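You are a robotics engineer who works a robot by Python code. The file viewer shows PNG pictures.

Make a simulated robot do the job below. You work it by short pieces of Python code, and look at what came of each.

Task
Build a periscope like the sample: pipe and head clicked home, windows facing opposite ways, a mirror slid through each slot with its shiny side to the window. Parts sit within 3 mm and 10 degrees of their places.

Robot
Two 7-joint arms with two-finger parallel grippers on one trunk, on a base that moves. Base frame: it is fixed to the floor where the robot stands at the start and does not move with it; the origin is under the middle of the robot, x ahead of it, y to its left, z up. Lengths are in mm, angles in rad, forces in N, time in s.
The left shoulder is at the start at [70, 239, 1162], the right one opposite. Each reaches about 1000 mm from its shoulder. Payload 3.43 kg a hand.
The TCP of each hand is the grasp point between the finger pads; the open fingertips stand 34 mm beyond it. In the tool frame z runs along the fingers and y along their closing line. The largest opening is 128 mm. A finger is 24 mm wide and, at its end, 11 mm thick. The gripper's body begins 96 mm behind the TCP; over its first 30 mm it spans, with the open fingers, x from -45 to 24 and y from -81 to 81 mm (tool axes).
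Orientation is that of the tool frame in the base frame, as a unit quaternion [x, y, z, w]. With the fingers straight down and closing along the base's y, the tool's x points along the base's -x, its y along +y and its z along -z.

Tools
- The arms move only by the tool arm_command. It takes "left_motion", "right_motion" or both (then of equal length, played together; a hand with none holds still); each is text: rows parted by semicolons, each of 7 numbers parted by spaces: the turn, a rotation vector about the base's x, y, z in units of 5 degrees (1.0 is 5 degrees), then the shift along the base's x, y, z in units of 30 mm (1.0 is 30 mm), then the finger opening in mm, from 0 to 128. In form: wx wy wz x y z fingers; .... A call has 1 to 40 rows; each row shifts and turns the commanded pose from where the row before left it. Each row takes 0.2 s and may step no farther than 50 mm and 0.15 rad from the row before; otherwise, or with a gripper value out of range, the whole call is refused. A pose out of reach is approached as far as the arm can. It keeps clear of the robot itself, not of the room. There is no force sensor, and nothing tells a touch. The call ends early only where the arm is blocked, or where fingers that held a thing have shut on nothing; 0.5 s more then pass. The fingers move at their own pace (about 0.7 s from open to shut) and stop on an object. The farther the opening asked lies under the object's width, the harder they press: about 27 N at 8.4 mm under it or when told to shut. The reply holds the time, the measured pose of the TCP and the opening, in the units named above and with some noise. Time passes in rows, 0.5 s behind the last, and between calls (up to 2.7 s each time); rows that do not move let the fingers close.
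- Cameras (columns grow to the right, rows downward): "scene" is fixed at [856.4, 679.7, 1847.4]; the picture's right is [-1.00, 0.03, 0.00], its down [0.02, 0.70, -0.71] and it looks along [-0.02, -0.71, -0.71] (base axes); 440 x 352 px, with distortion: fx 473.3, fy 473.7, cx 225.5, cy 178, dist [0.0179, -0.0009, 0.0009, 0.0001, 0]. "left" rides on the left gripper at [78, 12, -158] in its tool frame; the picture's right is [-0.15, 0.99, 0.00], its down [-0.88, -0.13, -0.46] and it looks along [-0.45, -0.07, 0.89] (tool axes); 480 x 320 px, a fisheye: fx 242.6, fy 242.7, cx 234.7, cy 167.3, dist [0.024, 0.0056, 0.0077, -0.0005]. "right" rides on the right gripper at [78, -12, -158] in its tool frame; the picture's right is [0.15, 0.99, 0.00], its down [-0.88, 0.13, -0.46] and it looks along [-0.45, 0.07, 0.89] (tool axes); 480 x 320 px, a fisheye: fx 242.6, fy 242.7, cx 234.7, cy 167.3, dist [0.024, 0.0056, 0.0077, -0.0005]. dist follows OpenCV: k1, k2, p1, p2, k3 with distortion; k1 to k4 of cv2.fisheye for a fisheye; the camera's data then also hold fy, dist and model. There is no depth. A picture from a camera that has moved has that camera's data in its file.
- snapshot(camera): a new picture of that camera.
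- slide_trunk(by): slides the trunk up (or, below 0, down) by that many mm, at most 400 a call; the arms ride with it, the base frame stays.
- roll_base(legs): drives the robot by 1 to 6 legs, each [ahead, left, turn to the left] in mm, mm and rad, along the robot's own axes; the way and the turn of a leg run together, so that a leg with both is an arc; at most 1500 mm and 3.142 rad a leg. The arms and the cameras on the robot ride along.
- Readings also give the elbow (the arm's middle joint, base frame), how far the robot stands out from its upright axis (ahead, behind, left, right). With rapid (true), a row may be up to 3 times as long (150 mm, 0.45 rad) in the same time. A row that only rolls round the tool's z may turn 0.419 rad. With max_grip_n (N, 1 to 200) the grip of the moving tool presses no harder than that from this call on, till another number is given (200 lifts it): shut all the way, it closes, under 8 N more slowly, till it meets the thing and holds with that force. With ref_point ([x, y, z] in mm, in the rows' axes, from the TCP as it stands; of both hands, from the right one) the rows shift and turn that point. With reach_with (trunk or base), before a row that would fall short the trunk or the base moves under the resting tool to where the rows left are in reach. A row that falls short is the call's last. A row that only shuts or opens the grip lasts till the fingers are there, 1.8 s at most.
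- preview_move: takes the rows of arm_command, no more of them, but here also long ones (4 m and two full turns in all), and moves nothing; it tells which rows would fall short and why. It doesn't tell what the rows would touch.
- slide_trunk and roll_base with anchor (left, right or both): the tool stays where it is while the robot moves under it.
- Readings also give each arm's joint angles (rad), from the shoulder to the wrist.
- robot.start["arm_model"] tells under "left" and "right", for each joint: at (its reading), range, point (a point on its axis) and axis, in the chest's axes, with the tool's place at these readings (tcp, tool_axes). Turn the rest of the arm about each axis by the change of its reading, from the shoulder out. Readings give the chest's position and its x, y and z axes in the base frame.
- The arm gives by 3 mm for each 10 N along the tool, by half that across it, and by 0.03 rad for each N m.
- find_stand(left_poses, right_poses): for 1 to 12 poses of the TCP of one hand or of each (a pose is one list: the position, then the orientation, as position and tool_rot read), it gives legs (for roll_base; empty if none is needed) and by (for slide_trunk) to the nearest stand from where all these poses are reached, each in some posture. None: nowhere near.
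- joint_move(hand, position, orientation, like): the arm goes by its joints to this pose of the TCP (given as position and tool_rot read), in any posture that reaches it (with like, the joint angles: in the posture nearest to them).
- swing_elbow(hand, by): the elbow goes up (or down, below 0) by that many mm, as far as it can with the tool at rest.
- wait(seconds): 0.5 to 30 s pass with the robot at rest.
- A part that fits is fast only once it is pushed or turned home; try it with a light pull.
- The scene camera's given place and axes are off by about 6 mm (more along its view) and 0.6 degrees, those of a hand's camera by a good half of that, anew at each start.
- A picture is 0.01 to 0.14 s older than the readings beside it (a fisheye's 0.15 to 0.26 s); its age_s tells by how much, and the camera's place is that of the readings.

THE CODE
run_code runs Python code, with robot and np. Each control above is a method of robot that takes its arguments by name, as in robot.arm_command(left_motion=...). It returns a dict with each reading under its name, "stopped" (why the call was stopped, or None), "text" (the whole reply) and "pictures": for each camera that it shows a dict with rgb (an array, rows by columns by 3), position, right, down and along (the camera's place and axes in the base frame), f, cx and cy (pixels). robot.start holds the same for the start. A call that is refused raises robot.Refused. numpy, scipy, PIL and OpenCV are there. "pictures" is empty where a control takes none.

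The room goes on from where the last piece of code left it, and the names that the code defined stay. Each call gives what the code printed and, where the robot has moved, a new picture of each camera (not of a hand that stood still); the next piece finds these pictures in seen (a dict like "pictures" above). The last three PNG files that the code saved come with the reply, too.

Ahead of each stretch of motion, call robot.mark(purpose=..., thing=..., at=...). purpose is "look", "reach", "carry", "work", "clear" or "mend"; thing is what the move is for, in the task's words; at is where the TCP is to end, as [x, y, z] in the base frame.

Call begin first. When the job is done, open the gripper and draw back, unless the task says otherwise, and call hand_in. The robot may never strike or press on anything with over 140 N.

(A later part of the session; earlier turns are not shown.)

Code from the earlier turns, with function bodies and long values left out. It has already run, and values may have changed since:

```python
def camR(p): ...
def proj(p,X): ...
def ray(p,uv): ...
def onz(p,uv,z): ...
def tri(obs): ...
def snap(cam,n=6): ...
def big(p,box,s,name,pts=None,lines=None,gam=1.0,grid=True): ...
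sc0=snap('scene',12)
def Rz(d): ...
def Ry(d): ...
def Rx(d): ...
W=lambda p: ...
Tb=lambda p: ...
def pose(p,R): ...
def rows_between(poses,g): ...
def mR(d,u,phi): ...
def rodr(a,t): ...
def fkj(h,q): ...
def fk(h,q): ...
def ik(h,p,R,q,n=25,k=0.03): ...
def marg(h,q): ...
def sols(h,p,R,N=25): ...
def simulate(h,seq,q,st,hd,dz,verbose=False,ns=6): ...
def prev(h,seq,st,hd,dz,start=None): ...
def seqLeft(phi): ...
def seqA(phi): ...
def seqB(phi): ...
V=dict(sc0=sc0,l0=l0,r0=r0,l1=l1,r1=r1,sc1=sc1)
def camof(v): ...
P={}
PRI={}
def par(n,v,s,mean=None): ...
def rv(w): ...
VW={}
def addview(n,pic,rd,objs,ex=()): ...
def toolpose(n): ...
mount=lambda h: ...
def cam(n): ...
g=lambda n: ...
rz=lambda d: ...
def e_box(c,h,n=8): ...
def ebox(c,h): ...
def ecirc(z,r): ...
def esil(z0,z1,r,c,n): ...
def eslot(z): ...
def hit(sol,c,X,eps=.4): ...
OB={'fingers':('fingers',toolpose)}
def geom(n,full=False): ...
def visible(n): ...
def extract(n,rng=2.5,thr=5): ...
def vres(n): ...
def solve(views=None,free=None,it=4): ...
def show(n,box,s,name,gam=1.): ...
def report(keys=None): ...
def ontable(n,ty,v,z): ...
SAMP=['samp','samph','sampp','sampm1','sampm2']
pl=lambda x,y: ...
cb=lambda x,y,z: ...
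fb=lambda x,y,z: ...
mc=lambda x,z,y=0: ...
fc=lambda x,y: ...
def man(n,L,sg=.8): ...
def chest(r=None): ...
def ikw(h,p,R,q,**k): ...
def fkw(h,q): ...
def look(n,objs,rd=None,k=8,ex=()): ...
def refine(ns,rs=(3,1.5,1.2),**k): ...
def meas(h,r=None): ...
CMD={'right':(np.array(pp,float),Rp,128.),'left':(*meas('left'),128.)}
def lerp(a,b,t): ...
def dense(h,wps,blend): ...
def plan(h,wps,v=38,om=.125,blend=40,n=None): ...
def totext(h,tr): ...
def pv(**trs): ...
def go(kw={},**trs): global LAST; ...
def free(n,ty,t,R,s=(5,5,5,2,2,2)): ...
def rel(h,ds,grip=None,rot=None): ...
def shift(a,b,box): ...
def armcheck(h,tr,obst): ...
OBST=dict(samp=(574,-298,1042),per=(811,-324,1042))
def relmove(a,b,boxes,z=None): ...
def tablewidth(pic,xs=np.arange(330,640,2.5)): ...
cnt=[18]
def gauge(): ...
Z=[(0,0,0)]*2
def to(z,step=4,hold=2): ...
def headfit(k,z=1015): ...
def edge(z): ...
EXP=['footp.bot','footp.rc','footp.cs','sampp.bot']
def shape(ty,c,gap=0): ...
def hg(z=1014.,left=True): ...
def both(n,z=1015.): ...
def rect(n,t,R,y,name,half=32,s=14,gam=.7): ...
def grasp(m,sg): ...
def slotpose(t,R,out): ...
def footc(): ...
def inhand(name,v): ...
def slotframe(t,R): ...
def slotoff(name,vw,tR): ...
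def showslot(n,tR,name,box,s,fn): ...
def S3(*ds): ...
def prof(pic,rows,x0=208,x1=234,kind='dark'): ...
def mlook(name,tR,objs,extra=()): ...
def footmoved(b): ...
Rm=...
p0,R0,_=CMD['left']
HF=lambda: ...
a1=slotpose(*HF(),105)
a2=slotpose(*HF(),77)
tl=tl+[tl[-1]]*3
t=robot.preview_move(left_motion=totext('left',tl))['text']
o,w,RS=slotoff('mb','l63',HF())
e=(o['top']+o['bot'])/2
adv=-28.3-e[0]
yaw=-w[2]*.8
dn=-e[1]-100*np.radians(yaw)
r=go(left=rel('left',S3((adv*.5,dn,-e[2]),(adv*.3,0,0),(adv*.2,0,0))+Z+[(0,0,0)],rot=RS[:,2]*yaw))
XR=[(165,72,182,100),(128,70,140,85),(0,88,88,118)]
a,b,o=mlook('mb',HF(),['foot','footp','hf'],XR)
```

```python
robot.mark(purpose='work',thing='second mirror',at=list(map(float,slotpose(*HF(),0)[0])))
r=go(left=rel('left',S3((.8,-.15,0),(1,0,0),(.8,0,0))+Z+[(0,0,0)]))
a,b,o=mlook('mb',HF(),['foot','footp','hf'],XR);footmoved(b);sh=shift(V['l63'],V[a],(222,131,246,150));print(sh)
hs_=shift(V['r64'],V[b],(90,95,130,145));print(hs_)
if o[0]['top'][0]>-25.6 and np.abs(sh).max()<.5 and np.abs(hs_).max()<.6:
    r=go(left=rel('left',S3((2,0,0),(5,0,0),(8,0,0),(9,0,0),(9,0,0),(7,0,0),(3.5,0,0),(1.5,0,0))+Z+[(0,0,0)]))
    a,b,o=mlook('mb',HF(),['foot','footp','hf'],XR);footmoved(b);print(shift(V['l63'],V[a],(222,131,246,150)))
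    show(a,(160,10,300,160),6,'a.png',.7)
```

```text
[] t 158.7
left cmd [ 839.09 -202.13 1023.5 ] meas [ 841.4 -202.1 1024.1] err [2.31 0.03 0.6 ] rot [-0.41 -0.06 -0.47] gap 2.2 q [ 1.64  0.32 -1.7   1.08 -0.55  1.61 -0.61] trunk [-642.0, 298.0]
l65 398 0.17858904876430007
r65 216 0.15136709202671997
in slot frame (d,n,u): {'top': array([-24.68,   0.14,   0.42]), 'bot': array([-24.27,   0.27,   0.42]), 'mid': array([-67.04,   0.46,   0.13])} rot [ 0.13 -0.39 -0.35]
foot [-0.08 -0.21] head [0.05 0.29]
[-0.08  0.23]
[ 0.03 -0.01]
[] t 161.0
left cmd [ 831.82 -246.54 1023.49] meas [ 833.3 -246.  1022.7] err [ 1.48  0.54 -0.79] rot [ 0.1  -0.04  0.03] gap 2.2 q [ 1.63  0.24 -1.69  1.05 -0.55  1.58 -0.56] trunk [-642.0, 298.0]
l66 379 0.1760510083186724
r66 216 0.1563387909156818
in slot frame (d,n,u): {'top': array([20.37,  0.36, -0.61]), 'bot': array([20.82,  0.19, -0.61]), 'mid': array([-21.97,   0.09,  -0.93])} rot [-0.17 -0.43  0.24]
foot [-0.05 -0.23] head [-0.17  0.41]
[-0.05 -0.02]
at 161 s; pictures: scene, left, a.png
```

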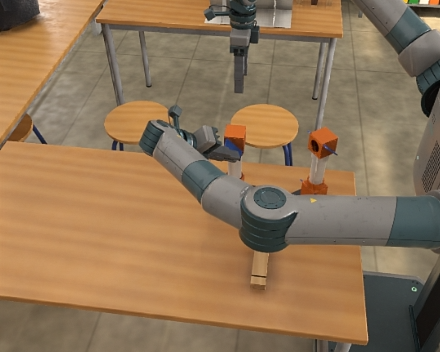

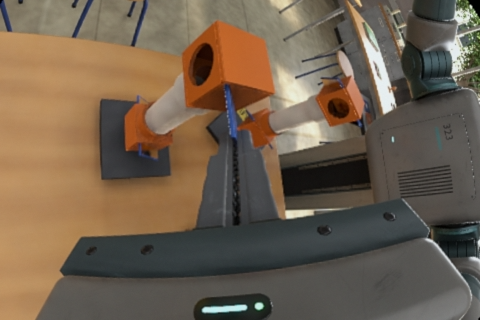

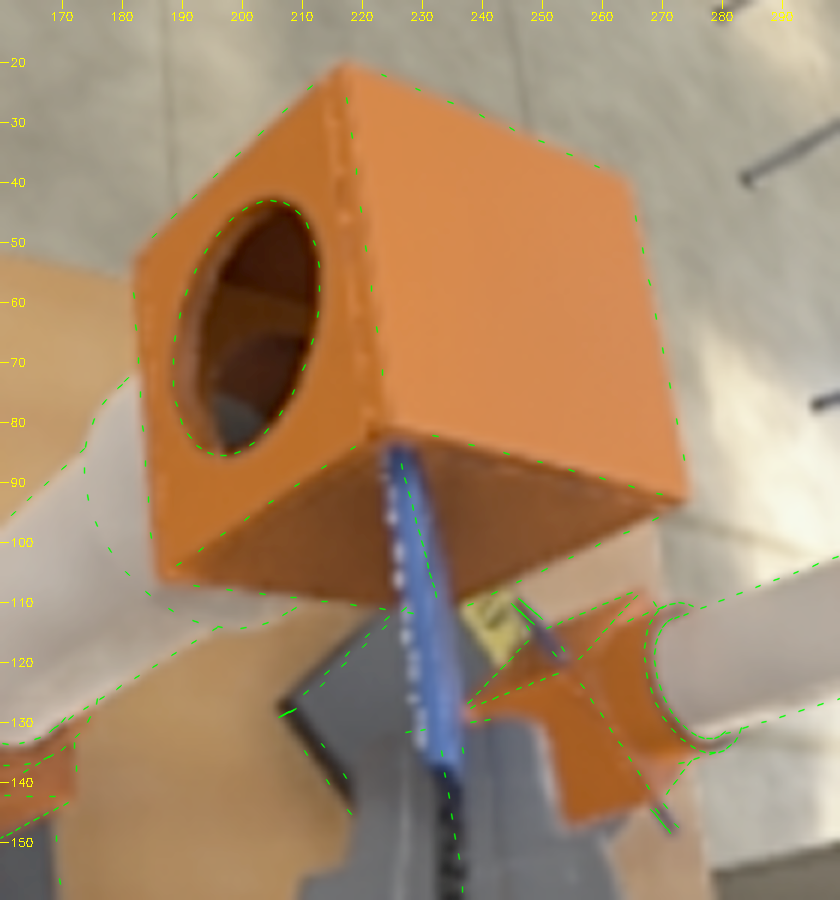

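```python
r=go(left=rel('left',S3((1,-.2,.7),(1.3,0,0),(1.3,0,0),(1,0,0))+Z+[(0,0,0)]))
a,b,o=mlook('mb',HF(),['foot','footp','hf'],XR);footmoved(b);sh=shift(V['l63'],V[a],(222,131,246,150));hs_=shift(V['r64'],V[b],(90,95,130,145));print(sh,hs_)
if o[0]['top'][0]>24.2 and np.abs(sh).max()<.6 and np.abs(hs_).max()<.6:
    rem=-o[0]['mid'][0]-.1
    r=go(left=rel('left',S3(*[(rem*f,0,0) for f in(.15,.3,.3,.17,.08)])+Z+[(0,0,0)]))
    a,b,o=mlook('mb',HF(),['foot','footp','hf'],XR+[(124,90,155,128)]);footmoved(b)
big(V[a],(160,10,300,160),6,'a.png',gam=.7);big(V[b],(55,45,205,150),7,'b.png',gam=.8)
```

```text
[] t 162.7
left cmd [ 831.42 -251.14 1024.12] meas [ 833.8 -251.6 1023.6] err [ 2.38 -0.46 -0.52] rot [0.18 0.08 0.05] gap 2.2 q [ 1.63  0.23 -1.69  1.03 -0.55  1.58 -0.56] trunk [-642.0, 298.0]
l67 370 0.19345934727839117
r67 210 0.15896935949866883
in slot frame (d,n,u): {'top': array([25.91,  0.65, -0.11]), 'bot': array([26.33,  0.47, -0.11]), 'mid': array([-16.44,   0.38,  -0.4 ])} rot [-0.17 -0.39  0.24]
foot [-0.06 -0.23] head [-0.12  0.24]
[-0.09 -0.05] [-0.18 -0.15]
[] t 164.9
left cmd [ 828.78 -267.27 1024.12] meas [ 830.  -267.6 1024.2] err [ 1.22 -0.33  0.08] rot [0.18 0.08 0.05] gap 2.2 q [ 1.63  0.2  -1.68  1.01 -0.55  1.58 -0.56] trunk [-642.0, 298.0]
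l68 335 0.20135190966775146
r68 184 0.15569160994078904
in slot frame (d,n,u): {'top': array([41.79,  0.57,  0.2 ]), 'bot': array([42.18,  0.42,  0.2 ]), 'mid': array([-0.58,  0.28, -0.07])} rot [-0.14 -0.37  0.29]
foot [-0.06 -0.27] head [-0.17  0.39]
at 165 s; pictures: scene, left, a.png, b.png
```

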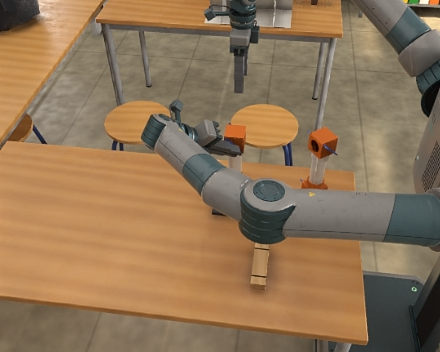

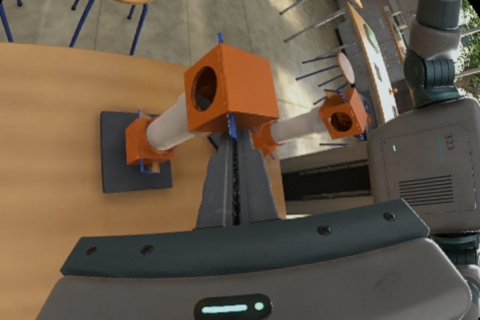

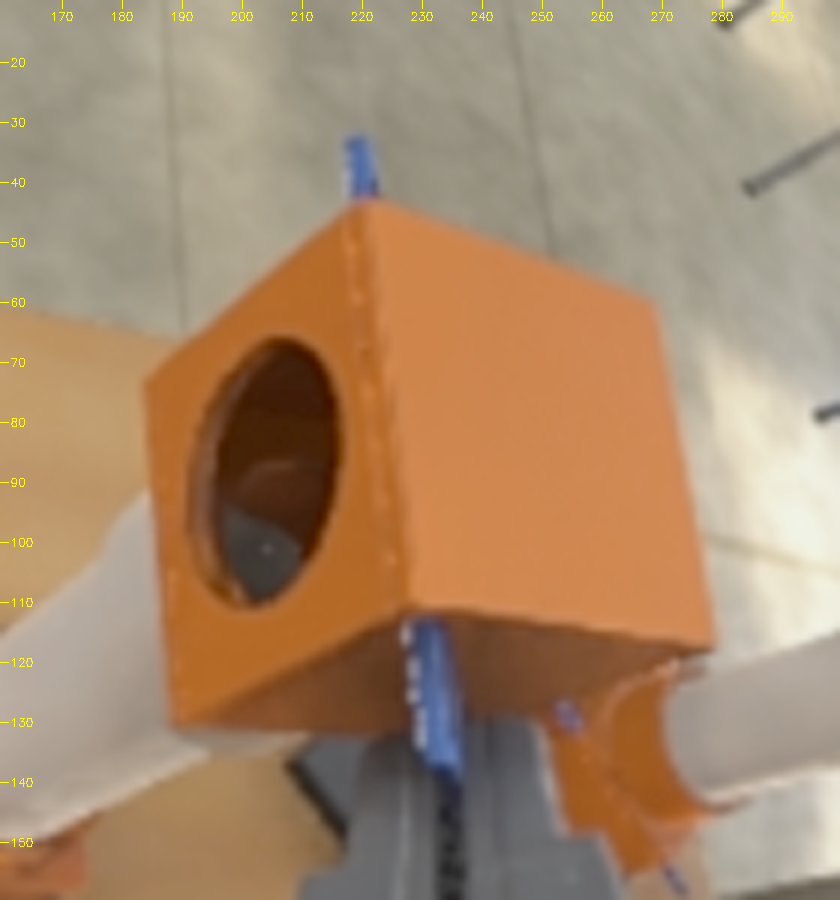

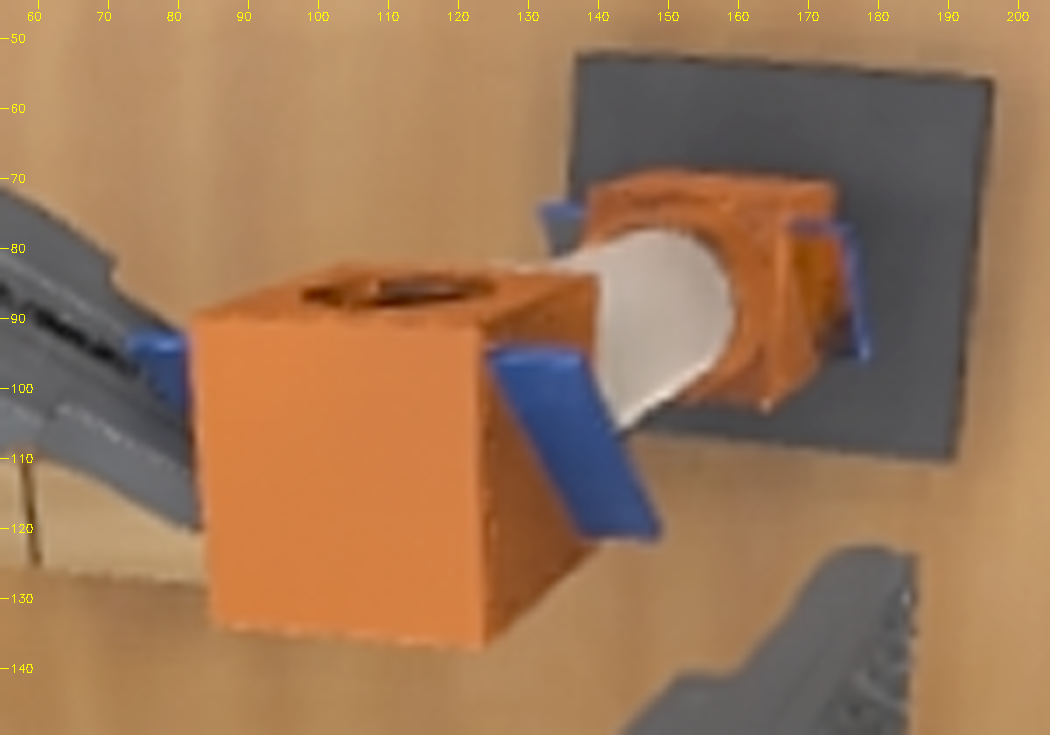

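```python
p0,R0,_=CMD['left'];back=p0-RS[:,0]*140+[-10,0,35]
opn=rel('left',[(0,0,0)],grip=24);sv=CMD['left'];CMD['left']=opn[-1]
tl=plan('left',[(p0-RS[:,0]*40,R0,30),(back,R0,70)],blend=20,v=24);tl=tl+[tl[-1]]*2;CMD['left']=sv
t=robot.preview_move(left_motion=totext('left',opn+tl))['text'];print(t)
if 'short' not in t:
    robot.mark(purpose='clear',thing='second mirror',at=list(map(float,back)))
    r=go(left=opn+tl)
    for k,f in(('ka',footc),('kb',HF)):
        par(k,[0]*6,[3,.5,1,.3,.5,.3])
        OB[k]=('mirror',lambda v,k=k,f=f:(lambda t,R:(t+R@P[k][:3],R@rv(P[k][3:])))(*slotframe(*f())))
    ob=['foot','footp','hf','ka','kb']
    look('l70',ob+SAMP,ex=EXP,k=10);look('r70',ob,ex=EXP,k=10);V['sc70']=snap('scene',8)
    refine(['l70','r70'],rs=(3,1.5,1.2),views=['l70','r70'],free=['vl70','vr70','ka','kb','hf']);report(['ka','kb','hf','foot']);footmoved('r70')
    print('sample',shift(sc0,V['sc70'],(305,124,332,160)))
    show('r70',(60,45,205,150),8,'a.png',.8);big(V['l70'],(80,0,360,160),4.5,'b.png',gam=.8)
```

```text
every row is in reach
[] t 167.9
left cmd [ 841.4  -129.11 1059.15] meas [ 843.4 -127.1 1058.1] err [ 2.    2.01 -1.05] rot [-0.22  0.05 -0.04] gap 71.0 q [ 1.7   0.47 -1.7   1.17 -0.52  1.68 -0.6 ] trunk [-642.0, 298.0]
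l70 434 0.18625342835238373
r70 253 0.14910852499622249
ka [-0.48 -0.09  0.36 -0.11 -0.18  0.05] [0.38, 0.32, 0.76, 0.29, 0.47, 0.26]
kb [-0.46  0.1  -0.35 -0.14  0.03 -0.05] [0.34, 0.24, 0.64, 0.26, 0.43, 0.25]
hf [ 810.94 -323.17 1013.48   -0.      0.03    0.17] [0.18, 0.22, 0.31, 0.17, 0.16, 0.22]
foot [ 811.07 -323.33   -9.82] [0.23, 0.23, 0.07]
foot [-0.06 -0.16] head [0.06 0.21]
sample [-0.01 -0.08]
at 168 s; pictures: scene, left, a.png, b.png
```

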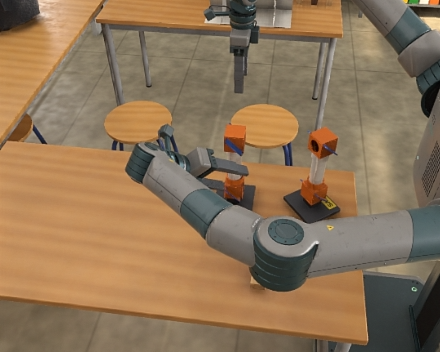

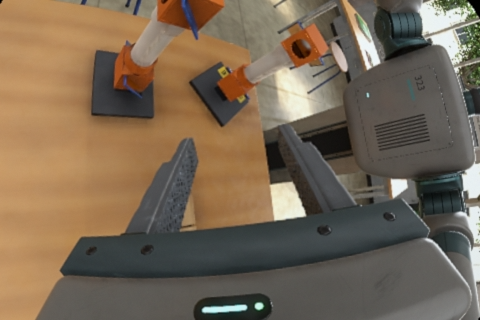

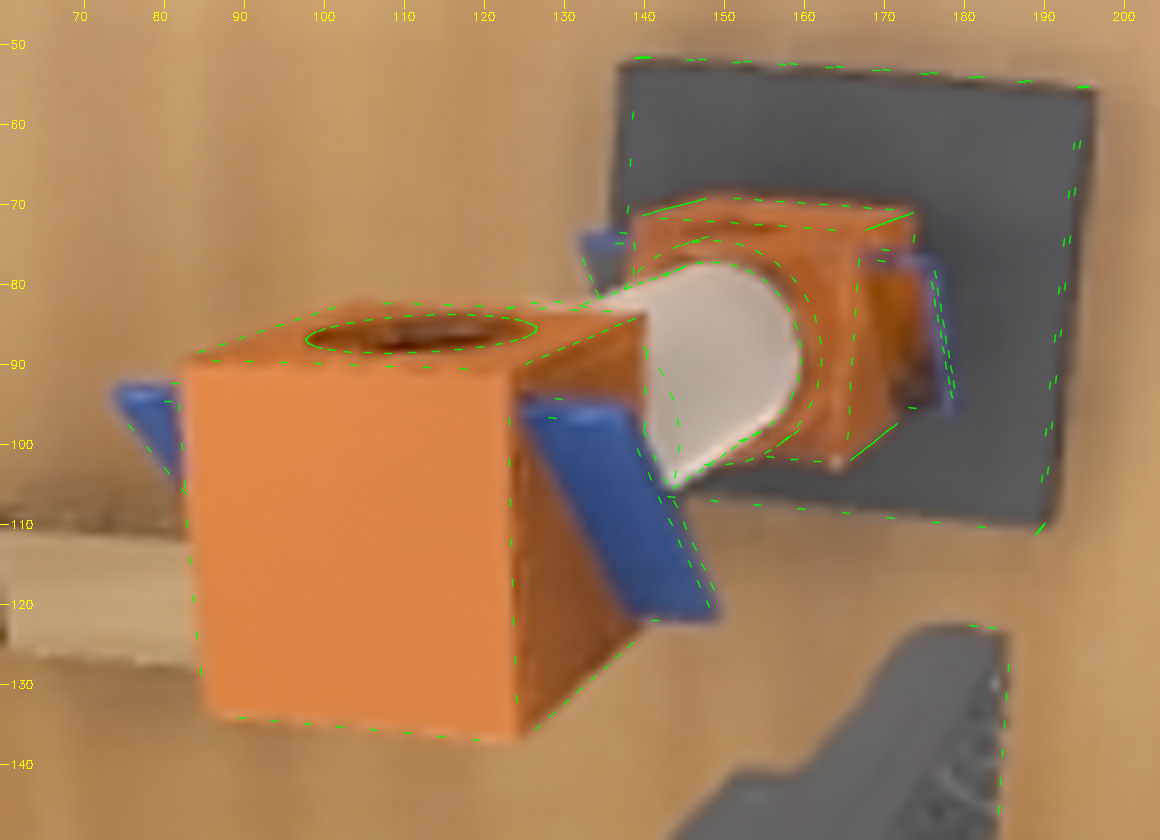

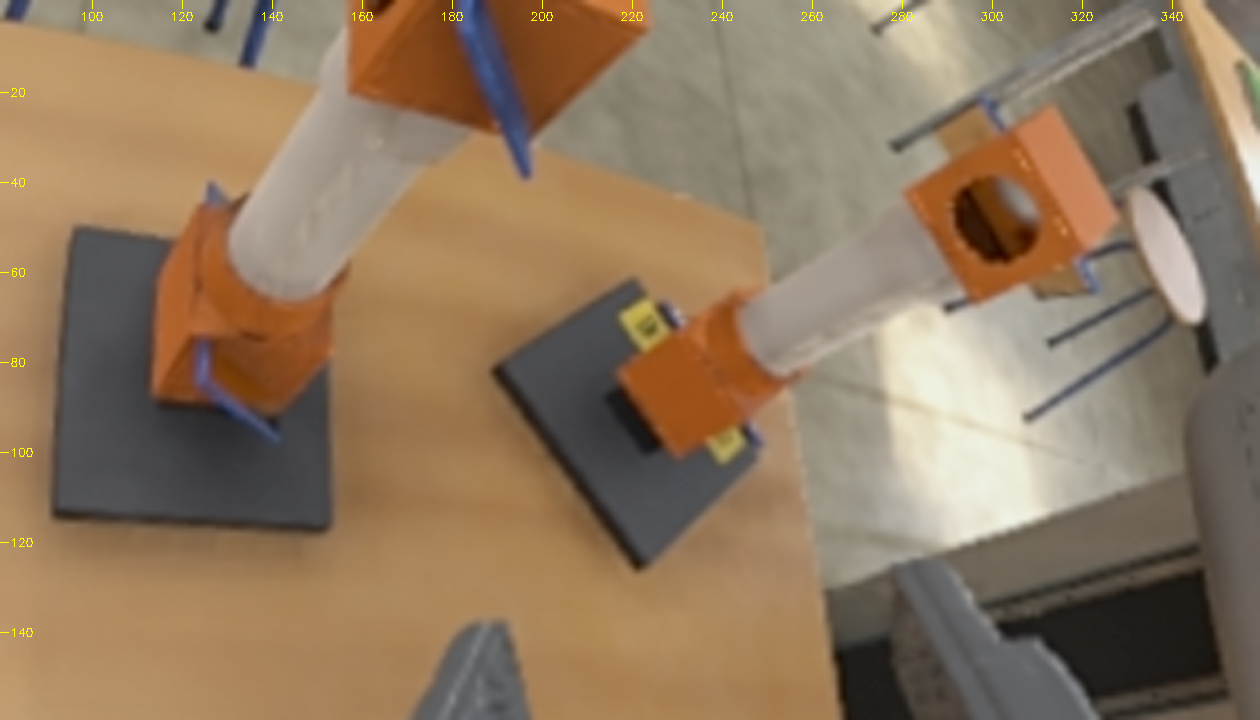

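Request:
hand_in()

```text
Handed in.
```

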